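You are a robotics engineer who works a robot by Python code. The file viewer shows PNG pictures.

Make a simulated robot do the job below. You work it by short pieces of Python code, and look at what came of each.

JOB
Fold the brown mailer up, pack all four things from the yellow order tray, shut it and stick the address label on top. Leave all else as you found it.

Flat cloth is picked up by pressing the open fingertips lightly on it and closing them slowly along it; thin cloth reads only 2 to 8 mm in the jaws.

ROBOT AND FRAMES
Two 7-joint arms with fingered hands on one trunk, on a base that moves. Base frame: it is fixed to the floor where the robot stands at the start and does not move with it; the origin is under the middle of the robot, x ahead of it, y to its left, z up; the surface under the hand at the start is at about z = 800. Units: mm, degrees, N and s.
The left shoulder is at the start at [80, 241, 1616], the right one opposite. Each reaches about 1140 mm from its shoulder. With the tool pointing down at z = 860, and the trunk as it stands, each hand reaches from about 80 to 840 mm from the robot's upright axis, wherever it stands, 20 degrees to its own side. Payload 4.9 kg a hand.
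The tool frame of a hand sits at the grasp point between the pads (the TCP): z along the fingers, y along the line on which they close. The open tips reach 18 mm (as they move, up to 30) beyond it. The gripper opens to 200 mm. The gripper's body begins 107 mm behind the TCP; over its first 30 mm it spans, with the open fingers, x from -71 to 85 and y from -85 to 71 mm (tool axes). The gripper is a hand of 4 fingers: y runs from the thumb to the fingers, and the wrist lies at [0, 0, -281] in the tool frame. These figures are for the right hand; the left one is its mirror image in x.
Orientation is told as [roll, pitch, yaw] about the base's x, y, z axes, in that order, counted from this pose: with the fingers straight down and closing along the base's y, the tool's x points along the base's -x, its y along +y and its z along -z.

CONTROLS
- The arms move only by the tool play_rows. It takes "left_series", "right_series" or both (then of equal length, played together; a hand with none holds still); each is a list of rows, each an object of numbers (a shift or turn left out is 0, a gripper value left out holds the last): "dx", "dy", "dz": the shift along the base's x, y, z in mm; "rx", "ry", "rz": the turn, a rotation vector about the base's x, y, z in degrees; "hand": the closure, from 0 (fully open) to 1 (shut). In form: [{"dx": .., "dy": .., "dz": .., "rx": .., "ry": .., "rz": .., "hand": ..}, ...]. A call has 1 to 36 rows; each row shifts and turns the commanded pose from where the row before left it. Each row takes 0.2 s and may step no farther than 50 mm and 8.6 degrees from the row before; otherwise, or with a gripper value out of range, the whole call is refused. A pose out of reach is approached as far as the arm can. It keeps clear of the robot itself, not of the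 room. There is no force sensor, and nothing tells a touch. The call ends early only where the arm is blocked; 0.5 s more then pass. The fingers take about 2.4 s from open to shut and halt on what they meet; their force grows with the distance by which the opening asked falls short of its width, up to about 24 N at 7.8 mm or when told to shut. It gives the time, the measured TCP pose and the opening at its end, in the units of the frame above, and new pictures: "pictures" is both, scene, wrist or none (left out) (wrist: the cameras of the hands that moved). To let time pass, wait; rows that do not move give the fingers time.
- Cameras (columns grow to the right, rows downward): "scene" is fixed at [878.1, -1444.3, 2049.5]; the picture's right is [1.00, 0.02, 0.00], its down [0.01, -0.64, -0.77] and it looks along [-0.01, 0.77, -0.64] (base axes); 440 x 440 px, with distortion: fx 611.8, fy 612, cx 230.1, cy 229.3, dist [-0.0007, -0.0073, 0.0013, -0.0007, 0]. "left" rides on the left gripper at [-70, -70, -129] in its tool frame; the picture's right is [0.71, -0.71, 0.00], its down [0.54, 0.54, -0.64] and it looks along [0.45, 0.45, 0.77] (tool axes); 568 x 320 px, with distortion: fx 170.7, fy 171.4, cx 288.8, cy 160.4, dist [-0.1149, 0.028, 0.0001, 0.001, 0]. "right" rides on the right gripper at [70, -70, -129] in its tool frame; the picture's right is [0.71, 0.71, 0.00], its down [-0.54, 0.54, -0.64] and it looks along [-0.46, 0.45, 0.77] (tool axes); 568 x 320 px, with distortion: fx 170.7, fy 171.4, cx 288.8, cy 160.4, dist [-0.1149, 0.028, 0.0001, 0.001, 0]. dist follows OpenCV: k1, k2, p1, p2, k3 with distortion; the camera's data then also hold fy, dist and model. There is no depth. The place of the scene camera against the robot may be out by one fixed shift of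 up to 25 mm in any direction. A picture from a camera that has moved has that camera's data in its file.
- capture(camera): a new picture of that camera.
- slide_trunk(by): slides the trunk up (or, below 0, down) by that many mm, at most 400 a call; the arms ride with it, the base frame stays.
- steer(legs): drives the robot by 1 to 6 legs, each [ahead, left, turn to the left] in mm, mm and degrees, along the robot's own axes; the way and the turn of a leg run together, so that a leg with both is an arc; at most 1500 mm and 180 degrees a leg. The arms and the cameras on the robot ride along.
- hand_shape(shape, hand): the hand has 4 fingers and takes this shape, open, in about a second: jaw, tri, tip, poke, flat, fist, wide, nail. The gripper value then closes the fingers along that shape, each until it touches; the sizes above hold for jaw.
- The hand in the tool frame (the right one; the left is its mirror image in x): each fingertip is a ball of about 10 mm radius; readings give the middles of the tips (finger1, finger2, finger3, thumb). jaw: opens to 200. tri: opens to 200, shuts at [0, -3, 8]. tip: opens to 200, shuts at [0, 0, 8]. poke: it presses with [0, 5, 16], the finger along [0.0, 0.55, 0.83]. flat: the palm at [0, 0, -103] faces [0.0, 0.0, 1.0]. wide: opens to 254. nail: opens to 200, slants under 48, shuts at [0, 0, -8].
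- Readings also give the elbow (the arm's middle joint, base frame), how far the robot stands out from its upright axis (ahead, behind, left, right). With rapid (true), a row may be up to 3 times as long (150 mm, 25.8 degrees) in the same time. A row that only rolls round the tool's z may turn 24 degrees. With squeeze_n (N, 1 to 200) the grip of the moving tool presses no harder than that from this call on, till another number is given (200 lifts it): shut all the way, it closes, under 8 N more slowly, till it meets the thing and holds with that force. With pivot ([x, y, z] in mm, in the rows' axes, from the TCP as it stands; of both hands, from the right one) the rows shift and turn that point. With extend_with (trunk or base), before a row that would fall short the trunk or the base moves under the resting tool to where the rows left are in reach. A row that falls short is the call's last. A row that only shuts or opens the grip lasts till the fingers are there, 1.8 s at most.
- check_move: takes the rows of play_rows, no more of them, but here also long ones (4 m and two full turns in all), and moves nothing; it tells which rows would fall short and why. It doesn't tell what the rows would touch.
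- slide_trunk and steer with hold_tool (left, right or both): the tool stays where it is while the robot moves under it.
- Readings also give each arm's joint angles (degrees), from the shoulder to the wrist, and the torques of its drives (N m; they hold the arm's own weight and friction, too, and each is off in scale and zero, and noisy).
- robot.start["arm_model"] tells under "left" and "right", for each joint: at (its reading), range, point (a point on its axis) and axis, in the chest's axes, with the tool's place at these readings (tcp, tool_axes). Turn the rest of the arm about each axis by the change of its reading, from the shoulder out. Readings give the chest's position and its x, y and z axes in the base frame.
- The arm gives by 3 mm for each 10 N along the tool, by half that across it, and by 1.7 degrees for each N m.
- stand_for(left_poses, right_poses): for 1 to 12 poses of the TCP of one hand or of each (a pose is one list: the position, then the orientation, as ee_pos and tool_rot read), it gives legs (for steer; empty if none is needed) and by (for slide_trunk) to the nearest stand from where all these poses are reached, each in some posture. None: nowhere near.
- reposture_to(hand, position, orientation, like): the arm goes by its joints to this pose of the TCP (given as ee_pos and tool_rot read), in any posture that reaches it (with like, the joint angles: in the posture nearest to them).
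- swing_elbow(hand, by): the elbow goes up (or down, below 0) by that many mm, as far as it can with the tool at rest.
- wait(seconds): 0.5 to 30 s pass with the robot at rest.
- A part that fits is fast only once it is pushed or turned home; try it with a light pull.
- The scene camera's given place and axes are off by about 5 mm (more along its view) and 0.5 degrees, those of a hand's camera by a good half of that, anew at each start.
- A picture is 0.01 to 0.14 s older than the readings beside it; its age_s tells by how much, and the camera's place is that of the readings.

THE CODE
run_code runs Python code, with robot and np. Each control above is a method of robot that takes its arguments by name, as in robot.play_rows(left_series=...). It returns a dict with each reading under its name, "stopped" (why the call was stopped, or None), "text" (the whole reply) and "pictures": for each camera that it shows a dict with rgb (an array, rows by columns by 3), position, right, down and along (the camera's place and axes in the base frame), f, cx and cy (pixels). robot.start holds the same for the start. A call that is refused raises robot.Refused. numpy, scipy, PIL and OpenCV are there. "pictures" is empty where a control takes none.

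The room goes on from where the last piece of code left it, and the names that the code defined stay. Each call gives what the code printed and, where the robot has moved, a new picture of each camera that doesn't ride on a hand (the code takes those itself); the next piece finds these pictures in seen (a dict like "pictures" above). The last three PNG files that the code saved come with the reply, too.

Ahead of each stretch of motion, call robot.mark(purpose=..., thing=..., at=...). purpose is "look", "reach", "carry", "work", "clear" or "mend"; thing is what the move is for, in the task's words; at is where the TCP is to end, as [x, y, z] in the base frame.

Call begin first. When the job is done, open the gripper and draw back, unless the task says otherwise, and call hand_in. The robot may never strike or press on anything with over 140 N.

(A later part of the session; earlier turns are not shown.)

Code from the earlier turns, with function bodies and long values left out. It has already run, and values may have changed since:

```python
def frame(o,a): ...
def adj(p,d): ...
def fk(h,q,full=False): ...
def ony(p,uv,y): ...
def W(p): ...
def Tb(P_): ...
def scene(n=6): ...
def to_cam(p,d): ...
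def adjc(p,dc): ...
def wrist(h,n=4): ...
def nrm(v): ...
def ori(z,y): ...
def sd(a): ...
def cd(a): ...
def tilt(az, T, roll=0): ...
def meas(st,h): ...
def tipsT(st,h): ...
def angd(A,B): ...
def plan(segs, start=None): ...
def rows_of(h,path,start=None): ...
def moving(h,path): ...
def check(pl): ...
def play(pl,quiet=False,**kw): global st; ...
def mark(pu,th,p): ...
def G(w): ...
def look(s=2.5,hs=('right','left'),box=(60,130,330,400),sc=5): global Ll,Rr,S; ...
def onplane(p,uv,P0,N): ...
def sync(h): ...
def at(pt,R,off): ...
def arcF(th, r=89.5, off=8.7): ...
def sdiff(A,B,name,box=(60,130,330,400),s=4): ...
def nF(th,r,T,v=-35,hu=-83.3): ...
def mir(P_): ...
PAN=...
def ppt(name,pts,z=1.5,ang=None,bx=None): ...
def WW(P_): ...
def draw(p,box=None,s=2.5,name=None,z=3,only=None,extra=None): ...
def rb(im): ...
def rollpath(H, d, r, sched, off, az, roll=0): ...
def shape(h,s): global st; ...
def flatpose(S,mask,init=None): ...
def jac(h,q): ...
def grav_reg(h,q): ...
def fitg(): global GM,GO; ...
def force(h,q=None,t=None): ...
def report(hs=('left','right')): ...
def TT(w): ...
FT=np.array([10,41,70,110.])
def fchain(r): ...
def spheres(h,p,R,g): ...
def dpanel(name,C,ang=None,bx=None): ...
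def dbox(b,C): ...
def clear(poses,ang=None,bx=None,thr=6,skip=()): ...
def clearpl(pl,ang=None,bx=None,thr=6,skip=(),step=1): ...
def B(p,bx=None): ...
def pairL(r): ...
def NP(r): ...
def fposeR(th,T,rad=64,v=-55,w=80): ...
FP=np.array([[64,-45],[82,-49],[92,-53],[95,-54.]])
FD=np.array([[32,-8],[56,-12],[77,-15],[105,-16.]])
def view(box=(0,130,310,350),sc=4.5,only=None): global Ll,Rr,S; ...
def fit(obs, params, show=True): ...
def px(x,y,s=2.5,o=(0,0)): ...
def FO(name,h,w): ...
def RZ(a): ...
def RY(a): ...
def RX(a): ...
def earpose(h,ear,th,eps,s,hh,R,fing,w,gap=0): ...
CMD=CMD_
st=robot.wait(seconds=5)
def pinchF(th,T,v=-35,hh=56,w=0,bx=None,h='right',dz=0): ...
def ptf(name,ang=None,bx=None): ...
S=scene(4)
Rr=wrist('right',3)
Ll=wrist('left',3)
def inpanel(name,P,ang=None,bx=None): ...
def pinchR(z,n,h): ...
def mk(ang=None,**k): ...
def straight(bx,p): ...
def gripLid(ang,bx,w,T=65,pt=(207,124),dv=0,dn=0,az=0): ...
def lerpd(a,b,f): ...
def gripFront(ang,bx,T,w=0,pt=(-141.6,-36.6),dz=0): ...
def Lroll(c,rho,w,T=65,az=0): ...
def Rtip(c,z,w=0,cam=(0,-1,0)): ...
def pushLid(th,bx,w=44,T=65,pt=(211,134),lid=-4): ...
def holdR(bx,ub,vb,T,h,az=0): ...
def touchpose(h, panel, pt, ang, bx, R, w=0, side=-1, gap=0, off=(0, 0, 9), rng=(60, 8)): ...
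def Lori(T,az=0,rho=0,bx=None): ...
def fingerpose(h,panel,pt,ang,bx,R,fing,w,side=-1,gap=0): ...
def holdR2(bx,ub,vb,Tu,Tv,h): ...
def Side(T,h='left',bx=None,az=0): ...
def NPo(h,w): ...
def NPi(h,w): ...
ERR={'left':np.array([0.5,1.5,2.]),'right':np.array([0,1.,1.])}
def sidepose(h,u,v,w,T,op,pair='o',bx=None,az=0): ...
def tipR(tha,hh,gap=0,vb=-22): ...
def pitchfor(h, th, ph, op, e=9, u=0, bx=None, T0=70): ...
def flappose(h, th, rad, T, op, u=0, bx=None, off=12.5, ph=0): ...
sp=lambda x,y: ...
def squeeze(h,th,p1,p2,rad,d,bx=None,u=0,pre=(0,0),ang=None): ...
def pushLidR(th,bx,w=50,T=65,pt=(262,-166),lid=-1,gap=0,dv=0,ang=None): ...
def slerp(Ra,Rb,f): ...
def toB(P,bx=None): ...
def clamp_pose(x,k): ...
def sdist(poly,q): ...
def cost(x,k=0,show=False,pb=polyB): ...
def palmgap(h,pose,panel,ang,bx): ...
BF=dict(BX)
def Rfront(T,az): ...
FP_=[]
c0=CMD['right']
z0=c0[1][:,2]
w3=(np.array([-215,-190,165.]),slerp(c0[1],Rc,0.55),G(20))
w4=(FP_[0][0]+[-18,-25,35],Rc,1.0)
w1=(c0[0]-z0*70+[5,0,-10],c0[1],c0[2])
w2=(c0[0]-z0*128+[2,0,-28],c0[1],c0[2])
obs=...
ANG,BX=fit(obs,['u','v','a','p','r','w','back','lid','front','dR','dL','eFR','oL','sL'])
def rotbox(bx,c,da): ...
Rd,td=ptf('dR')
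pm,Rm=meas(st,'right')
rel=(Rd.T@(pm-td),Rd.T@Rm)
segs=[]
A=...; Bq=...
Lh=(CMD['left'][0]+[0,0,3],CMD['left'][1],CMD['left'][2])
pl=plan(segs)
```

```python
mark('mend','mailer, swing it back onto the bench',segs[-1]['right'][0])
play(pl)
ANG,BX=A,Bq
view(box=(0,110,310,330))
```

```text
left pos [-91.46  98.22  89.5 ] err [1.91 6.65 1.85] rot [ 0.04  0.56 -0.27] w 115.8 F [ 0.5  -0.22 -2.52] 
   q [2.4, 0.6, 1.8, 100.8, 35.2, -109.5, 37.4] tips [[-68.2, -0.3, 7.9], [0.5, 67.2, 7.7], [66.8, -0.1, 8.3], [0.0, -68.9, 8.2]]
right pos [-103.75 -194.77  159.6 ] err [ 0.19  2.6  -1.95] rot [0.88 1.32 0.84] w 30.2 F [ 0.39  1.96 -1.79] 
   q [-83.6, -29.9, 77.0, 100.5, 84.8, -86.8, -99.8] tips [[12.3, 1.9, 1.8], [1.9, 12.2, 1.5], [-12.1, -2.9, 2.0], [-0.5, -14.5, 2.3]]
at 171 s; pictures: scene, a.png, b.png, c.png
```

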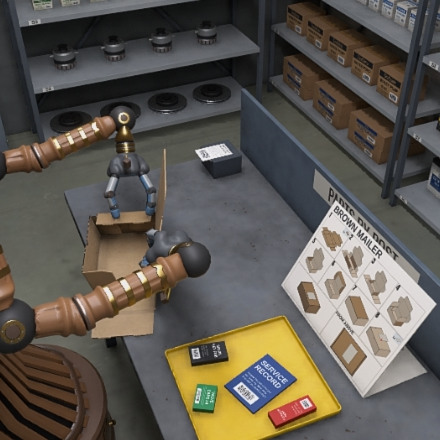

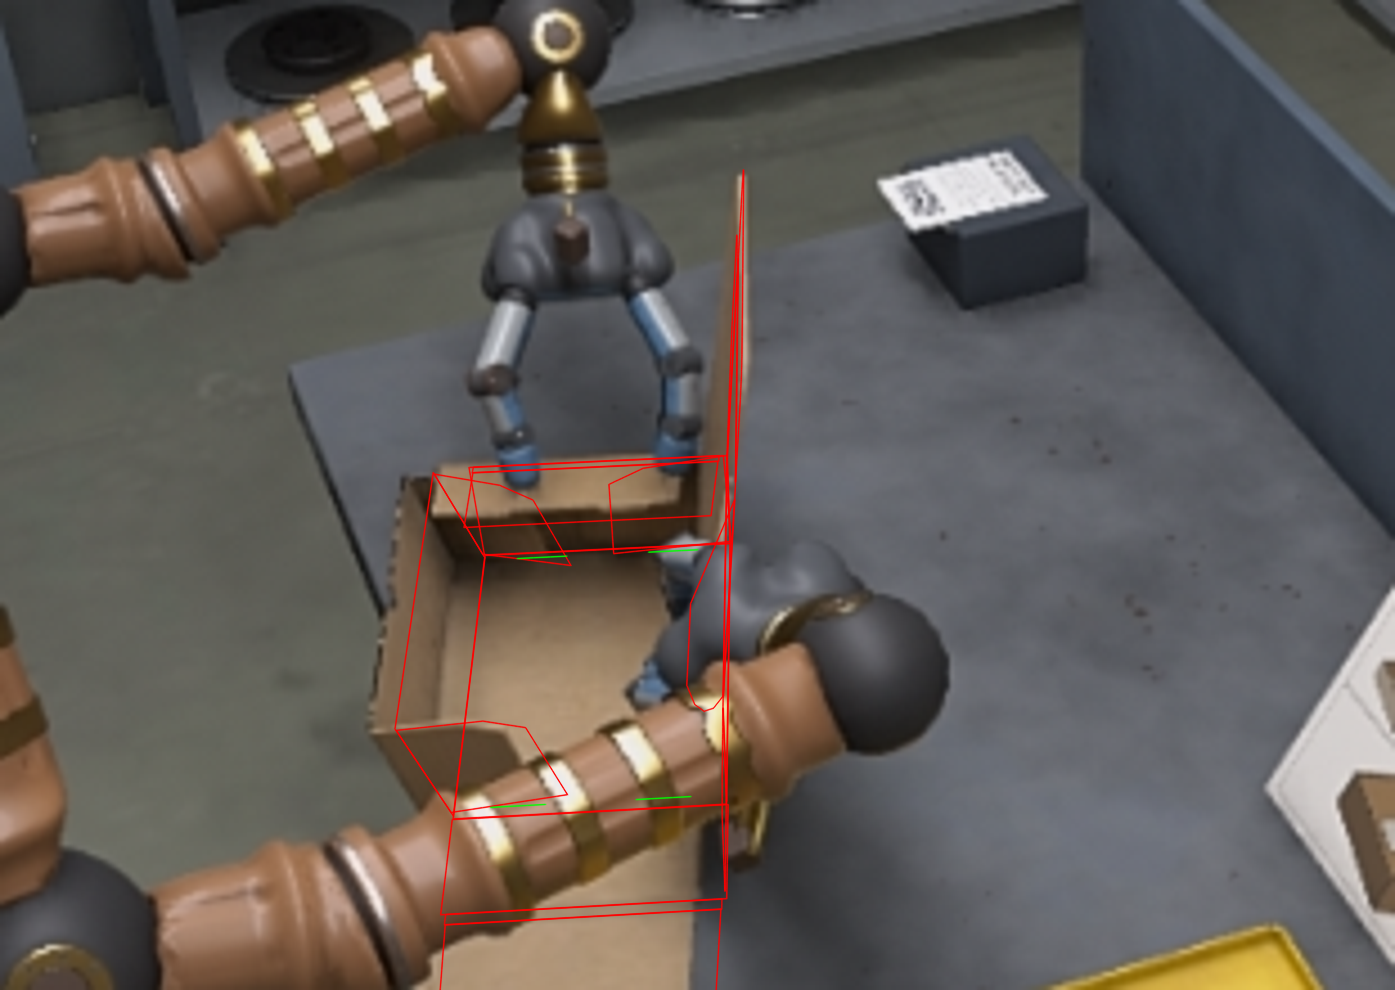

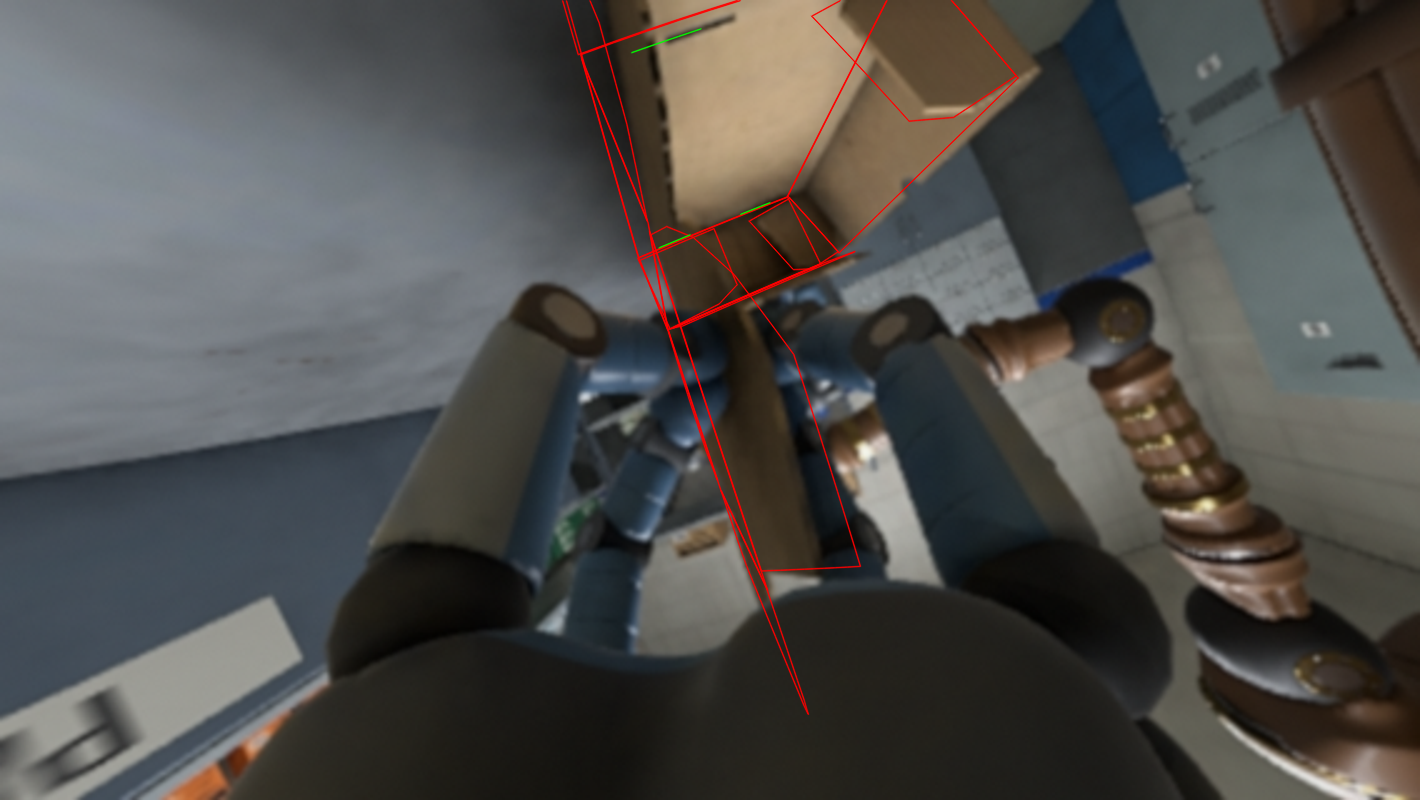

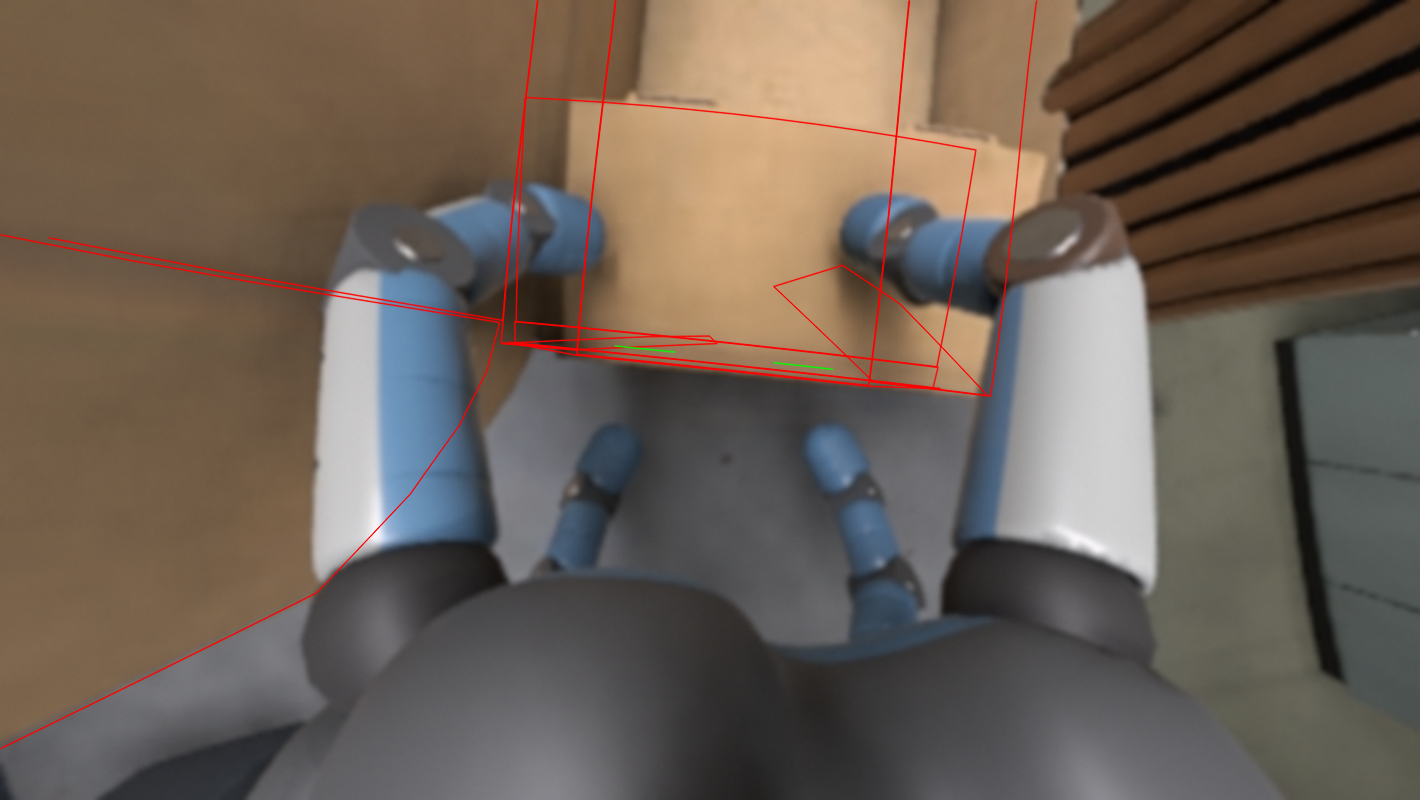

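```python
sp=lambda x,y: px(x,y,4.5,(0,110))
obs=[(Ll,'iL',(81,301),px(570,98)),(Ll,'iL',(-81,301),px(1046,155)),(Ll,'oL',(87,212.5),px(557,352)),
(S,'front',(-168.5,-128),sp(370,733)),(S,'front',(-168.5,128),sp(403,477)),(S,'iL',(-81,301),sp(432,516)),(S,'eFL',(-90,210),sp(545,550)),(S,'base',(-86.5,128),sp(452,557)),(S,'eFR',(-152,-210),sp(507,731)),(S,'iR',((83,-221),(81,-301)),sp(692,960)),(S,'tuck',(412,100),sp(742,172)),
(Rr,'base',(46,-124.5),px(700,29)),(Rr,'front',(-168.5,-128),px(1040,70)),(Rr,'base',(-86.5,128),px(803,188)),(Rr,'dR',(305,-194),px(818,572)),(Rr,'back',(168,-124),px(678,222))]
ANG,BX=fit(obs,['u','v','a','back','lid','front','dR','eFR','eFL','oL','sL']); BF=dict(BX)
view(box=(0,110,310,330))
for i,p in enumerate(tipsT(st,'right')): print('R',i,inpanel('dR',p).round(1))
for i,p in enumerate(tipsT(st,'left')): print('L',i,toB(p).round(1))
print(ppt('base',PAN['base'][3],0).round(0))
```

```text
{'u': np.float64(-153.8), 'v': np.float64(-17.2), 'a': np.float64(-18.8), 'back': np.float64(85.0), 'lid': np.float64(-5.6), 'front': np.float64(73.7), 'dR': np.float64(7.1), 'eFR': np.float64(78.3), 'eFL': np.float64(112.5), 'oL': np.float64(93.7), 'sL': np.float64(68.7)} res [-0.  -0.2  0.1 -0.6 -0.2  0.6  0.8  0.7  0.2  1.2 -0.2 -0.1  1.2 -0.4 -0.3  0.3  0.1  0.2 -0.8 -0.4 -0.7 -0.1 -0.1 -0.1  0.8  0.7  0.9 -0.  -0.1
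  0.   0.   0.  -0.4 -0.6  0.2  0.  -0.4  0.4  0.1  0.3  0.7 -0.1 -0.  -1.4  0.3  0.2]
R 0 [ 241.  -157.7   10.8]
R 1 [ 252.2 -148.3    9.9]
R 2 [ 246.3 -144.3   -9.5]
R 3 [ 233.8 -154.8   -8.5]
L 0 [ 73.9  89.5 110.2]
L 1 [ 65.4 168.2  55.4]
L 2 [-28.6 158.9  56.2]
L 3 [-22.4  80.5 111.1]
[[-278. -113.    0.]
 [-114. -168.    0.]
 [ -30.   79.    0.]
 [-194.  134.    0.]]
at 171 s; pictures: a.png, b.png, c.png
```

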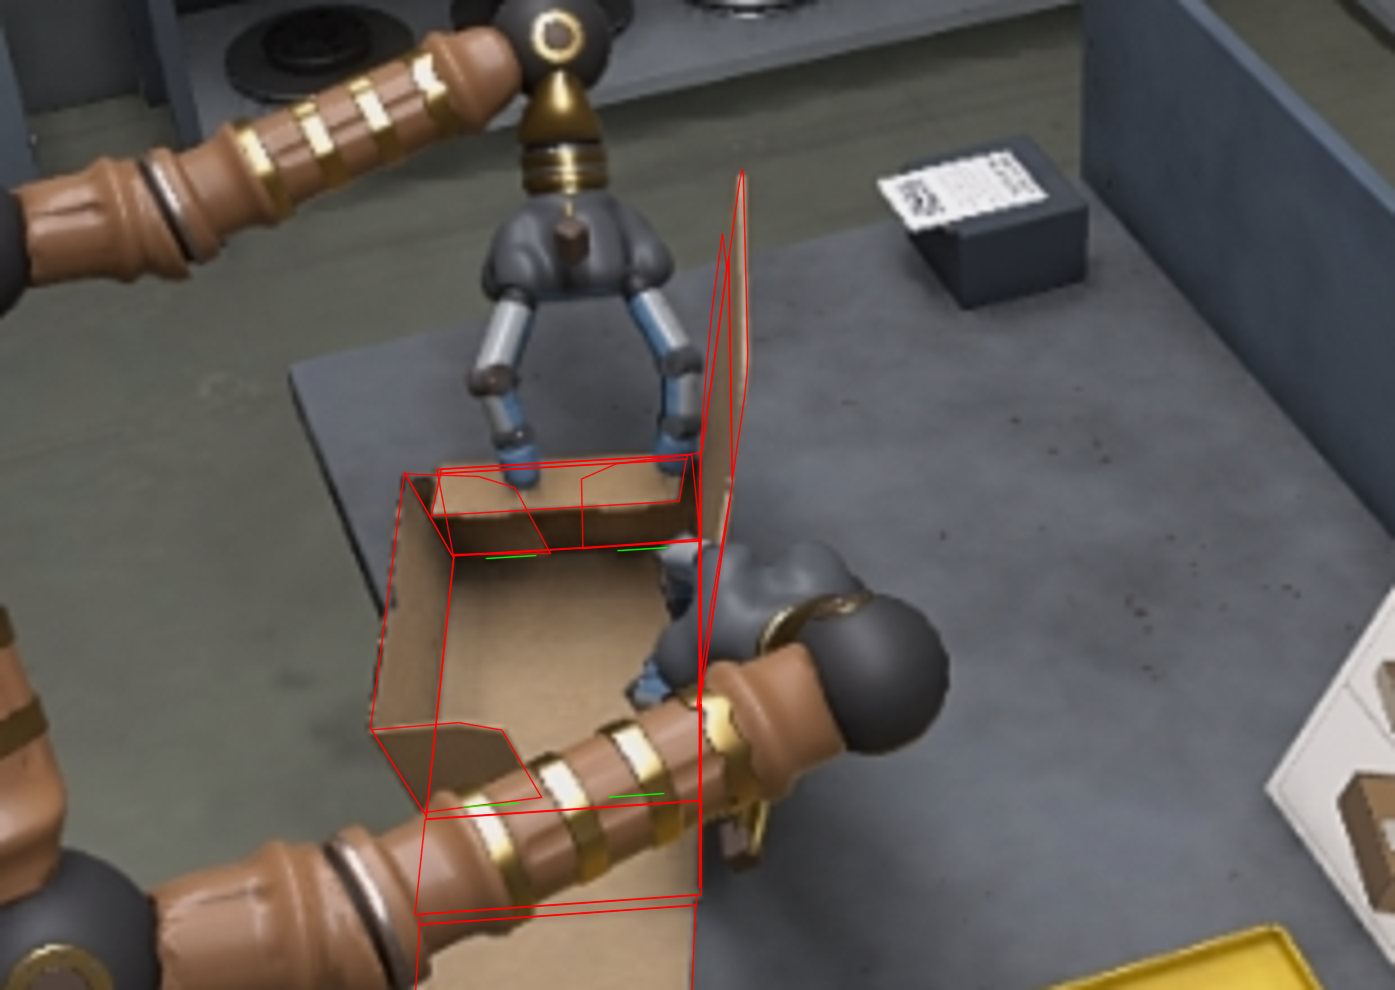

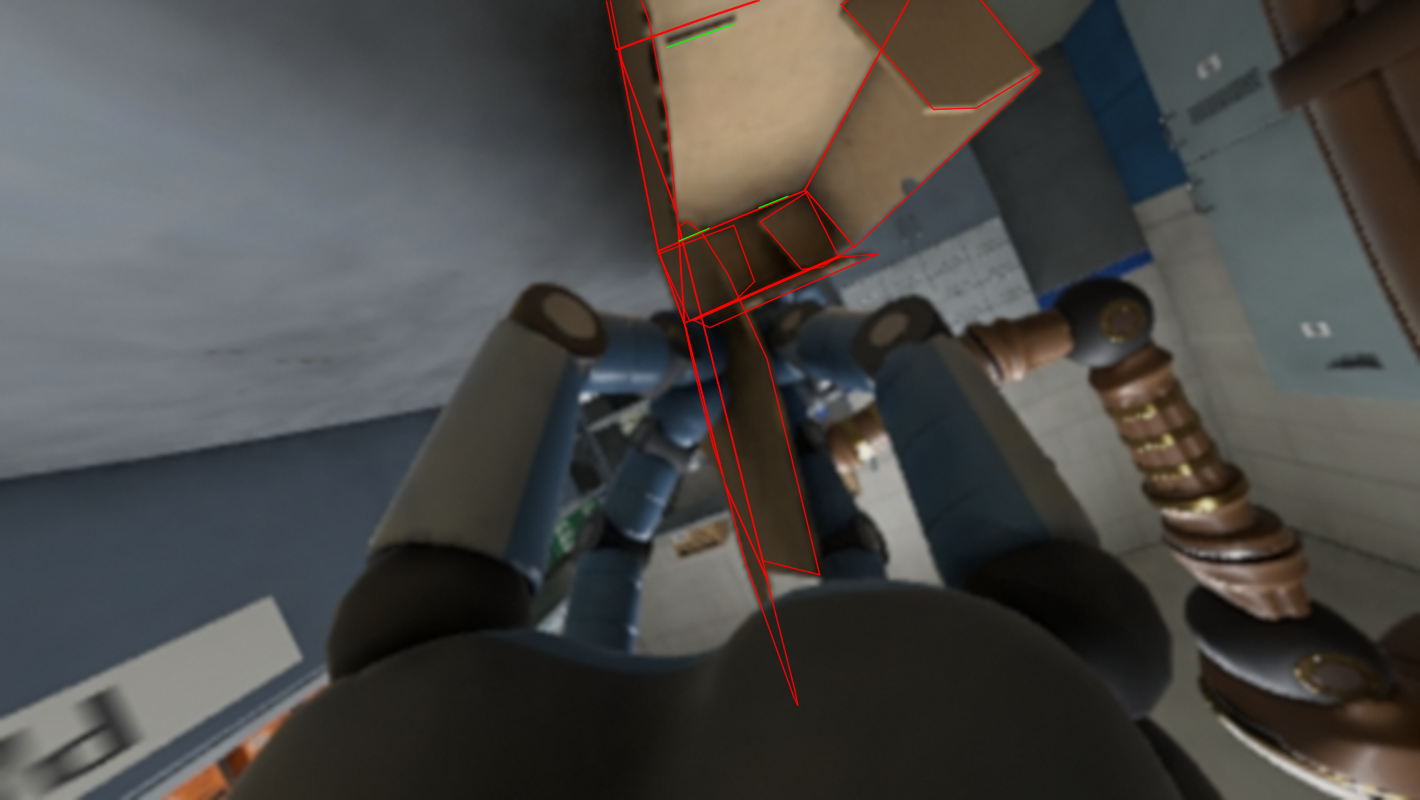

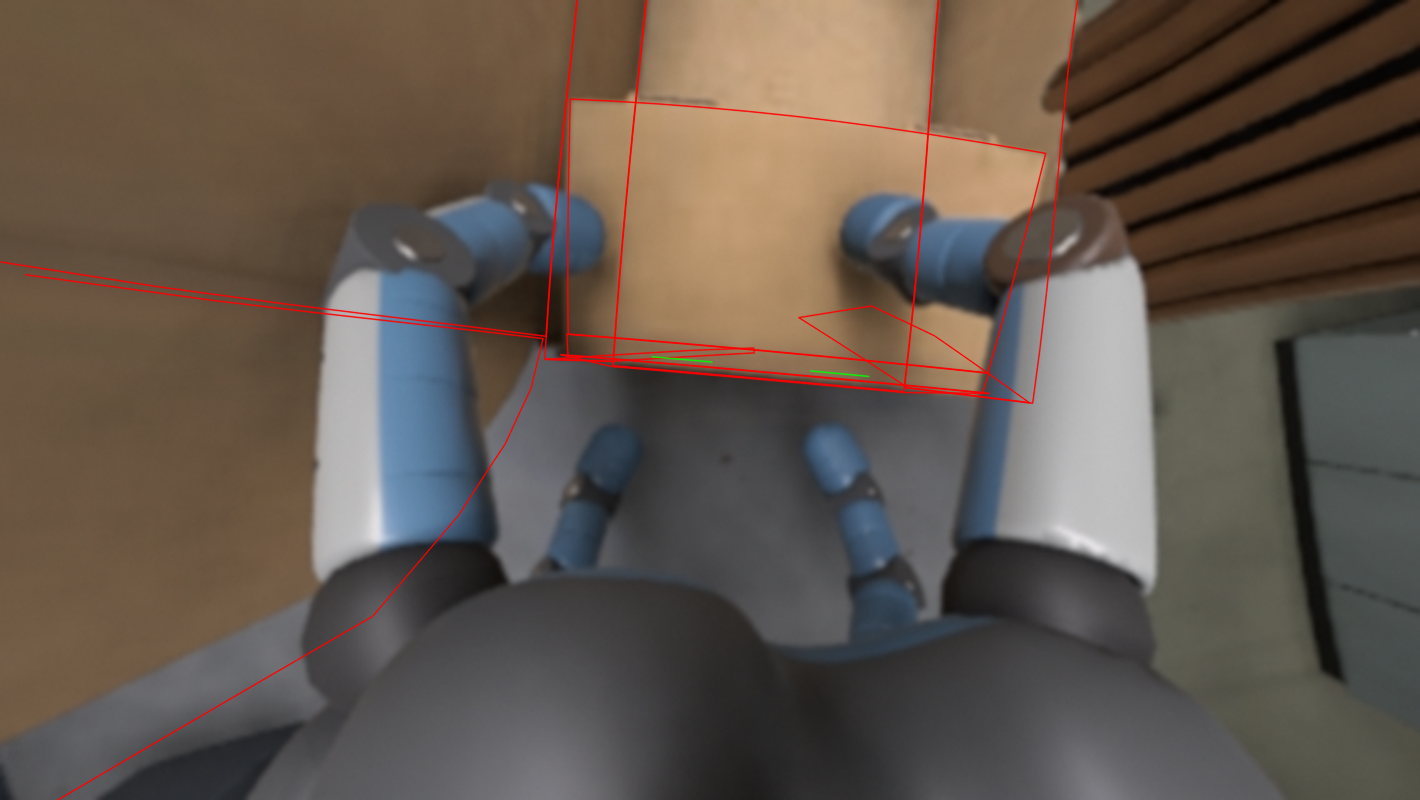

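```python
import time
print(BX, {k:round(float(v),1) for k,v in ANG.items()})
view()
```

```text
{'u': np.float64(-153.80457175367428), 'v': np.float64(-17.161586993912266), 'a': np.float64(-18.765954107562337), 'p': 0, 'r': 0, 'w': 0} {'base': 0.0, 'front': 73.7, 'back': 85.0, 'lid': -5.6, 'tuck': 0.0, 'eFL': 112.5, 'eBL': 98.1, 'dL': 0.0, 'oL': 93.7, 'sL': 68.7, 'iL': 0.0, 'eFR': 78.3, 'eBR': 0.0, 'dR': 7.1, 'oR': 0.0, 'sR': 0.0, 'iR': 0.0}
at 171 s; pictures: a.png, b.png, c.png
```

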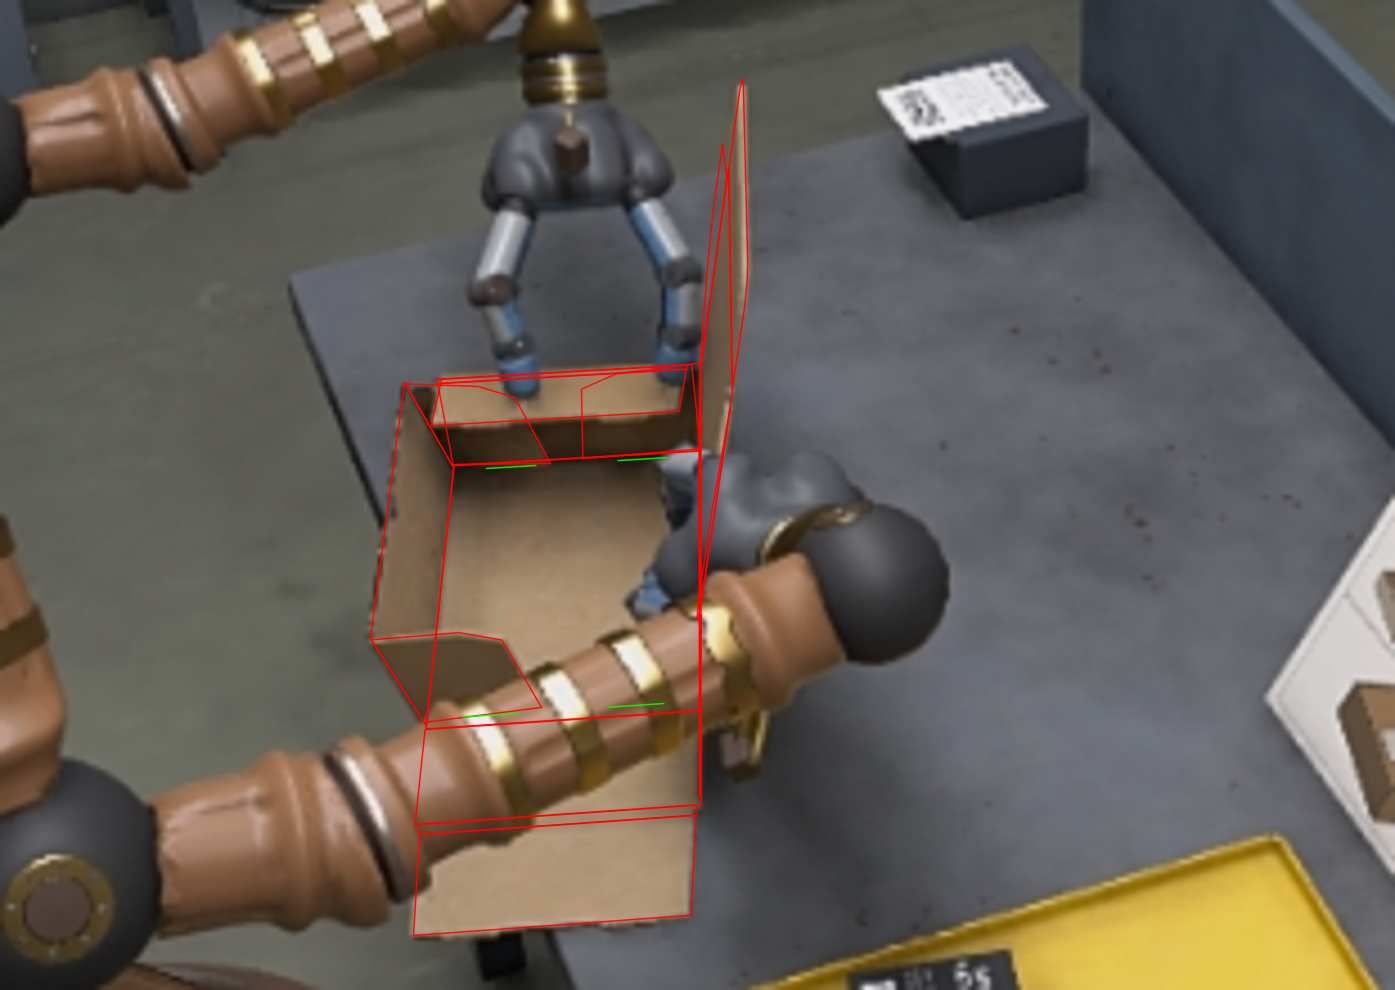

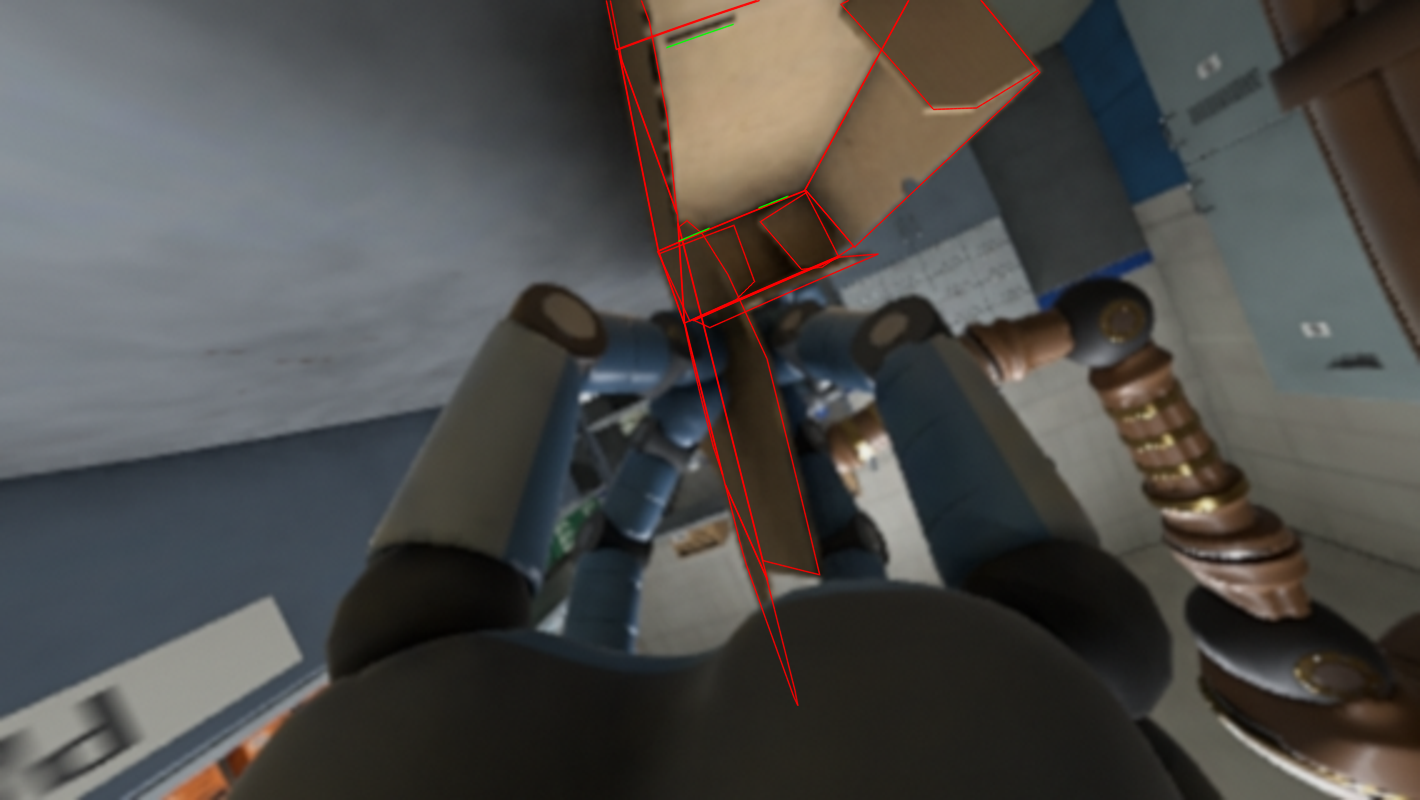

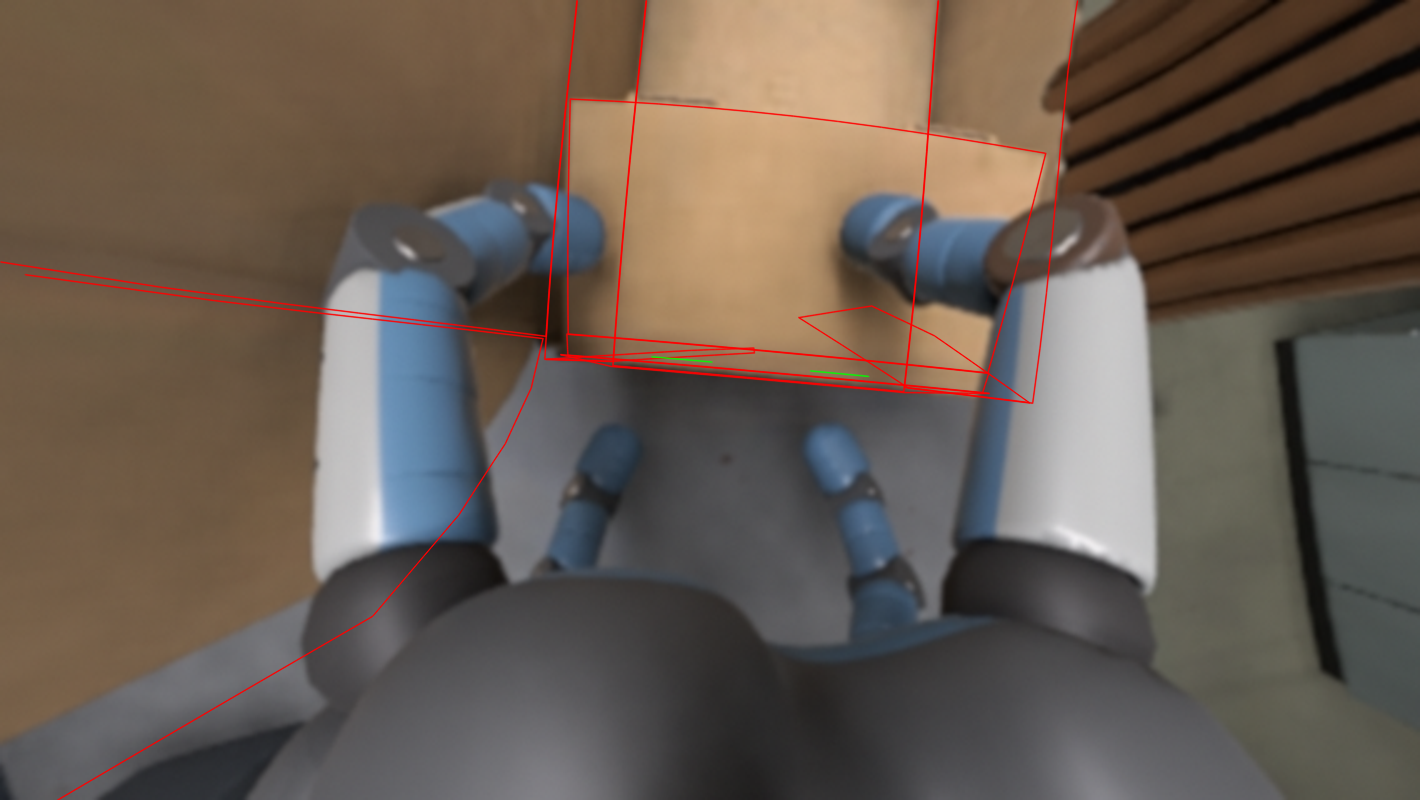

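```python
print(FT,FP,FD)
report()
```

```text
[ 10.  41.  70. 110.] [[ 64. -45.]
 [ 82. -49.]
 [ 92. -53.]
 [ 95. -54.]] [[ 32.  -8.]
 [ 56. -12.]
 [ 77. -15.]
 [105. -16.]]
left pos [-91.46  98.22  89.5 ] err [1.91 6.65 1.85] rot [ 0.04  0.56 -0.27] w 115.8 F [ 0.5  -0.22 -2.52] 
   q [2.4, 0.6, 1.8, 100.8, 35.2, -109.5, 37.4] tips [[-68.2, -0.3, 7.9], [0.5, 67.2, 7.7], [66.8, -0.1, 8.3], [0.0, -68.9, 8.2]]
right pos [-103.75 -194.77  159.6 ] err [ 0.19  2.6  -1.95] rot [0.88 1.32 0.84] w 30.2 F [ 0.39  1.96 -1.79] 
   q [-83.6, -29.9, 77.0, 100.5, 84.8, -86.8, -99.8] tips [[12.3, 1.9, 1.8], [1.9, 12.2, 1.5], [-12.1, -2.9, 2.0], [-0.5, -14.5, 2.3]]
at 171 s; pictures: none, as the robot has not moved
```

```python
np.set_printoptions(precision=1,suppress=True)
sync('left'); CMD['left'][0]=CMD['left'][0]+ERR['left']
print(CMD['left'])
for th,p1,rad,d in [(92,72,55,65),(91,74,55,65),(91,74,58,68),(90,90,55,65)]:
    ps,A,T,op=squeeze('left',th,p1,0,rad,d,u=-3)
    print(th,p1,rad,d,ps[0],round(T,1),round(op,1),angd(ps[1],CMD['left'][1]),clear({'left':ps},A))
    print([toB(ps[0]-ERR['left']+ps[1]@FO(f,'left',op)) for f in ('f1','th','f2','f3')])
ps,A,T,op=squeeze('left',91,74,0,55,65,u=-3)
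pl=plan([dict(left=ps,v=8)])
check(pl); clearpl(pl,A,thr=2)
```

```text
[array([-91. ,  99.7,  91.5]), array([[-0.6,  0.8, -0.1],
       [ 0.7,  0.4, -0.6],
       [-0.4, -0.4, -0.8]]), np.float64(0.42096098291579376)]
92 72 55 65 [-120.8   89.4   93. ] 37.6 108.7 5.83959833527815 ['l:f3tip-oL 2', 'l:f1tip-iL 2']
[array([ 42.5,  69. , 112.4]), array([-48.5,  69. , 112.4]), array([ 42.5, 141.1,  56.9]), array([-48.5, 141.1,  56.9])]
91 74 55 65 [-120.5   90.2   92.4] 37.2 108.0 5.652895478585795 ['l:f2tip-oL 2', 'l:f1tip-iL 2']
[array([ 42.3,  69.9, 111.4]), array([-48.3,  69.9, 111.4]), array([ 42.3, 142. ,  56.7]), array([-48.3, 142. ,  56.7])]
91 74 58 68 [-121.1   88.6   94.5] 35.0 109.4 5.166813417729568 ['l:f3tip-oL 2', 'l:f1tip-iL 2']
[array([ 42.8,  67. , 112.2]), array([-48.8,  67. , 112.2]), array([ 42.8, 142. ,  59.7]), array([-48.8, 142. ,  59.7])]
90 90 55 65 [-121.4   87.6   84.9] 26.6 101.7 9.782075077110912 ['l:f3tip-oL 2', 'l:f1tip-iL 2']
[array([40., 66., 95.]), array([-46.,  66.,  95.]), array([ 40. , 143. ,  56.5]), array([-46. , 143. ,  56.5])]
left 4 rows: every row is in reach
left fingertips at the last pose, as now bent (base frame): [[606.0, -10.0, 912.0], [598.0, 66.0, 855.0], [504.0, 57.0, 854.0], [510.0, -19.0, 911.0]]
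0 ['r:thtip-dR -4']
1 ['r:thtip-dR -4']
2 ['r:thtip-dR -4']
3 ['l:f2tip-oL 2', 'r:thtip-dR -4']
at 171 s; pictures: scene
```

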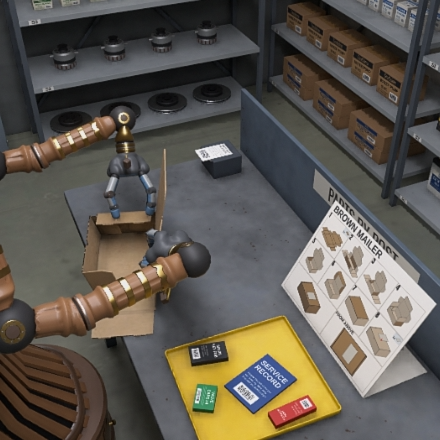

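```python
ps,A,T,op=squeeze('left',92,71,0,55,65,u=-3)
mid=((CMD['left'][0]+ps[0])/2+[0,0,2.5],slerp(CMD['left'][1],ps[1],0.5),(CMD['left'][2]+ps[2])/2)
pl=plan([dict(left=mid,v=8),dict(left=ps,v=8)])
mark('work','left inner wall of the mailer',ps[0])
play(pl)
ANG.update(oL=92,sL=71)
view((0,110,310,330))
```

```text
left pos [-118.8   89.5   91. ] err [ 1.9 -0.2 -2.4] rot [-0.1 -0.5  0.3] w 108.8 F [-1.4 -1.6 -3. ] 
   q [2.5, -1.3, 1.9, 101.9, 38.2, -111.7, 33.3] tips [[-62.8, 0.1, 8.2], [0.2, 64.6, 8.5], [62.6, 1.4, 8.3], [-0.9, -65.0, 8.7]]
right pos [-103.9 -194.7  159.7] err [ 0.   2.7 -1.9] rot [0.9 1.3 0.8] w 30.4 F [-0.6  1.9 -1.7] 
   q [-83.6, -29.9, 76.9, 100.6, 84.8, -86.8, -99.7] tips [[12.5, 1.2, 2.5], [1.9, 12.2, 1.5], [-12.2, -3.0, 1.0], [0.4, -15.4, 1.9]]
at 172 s; pictures: scene, a.png, b.png, c.png
```

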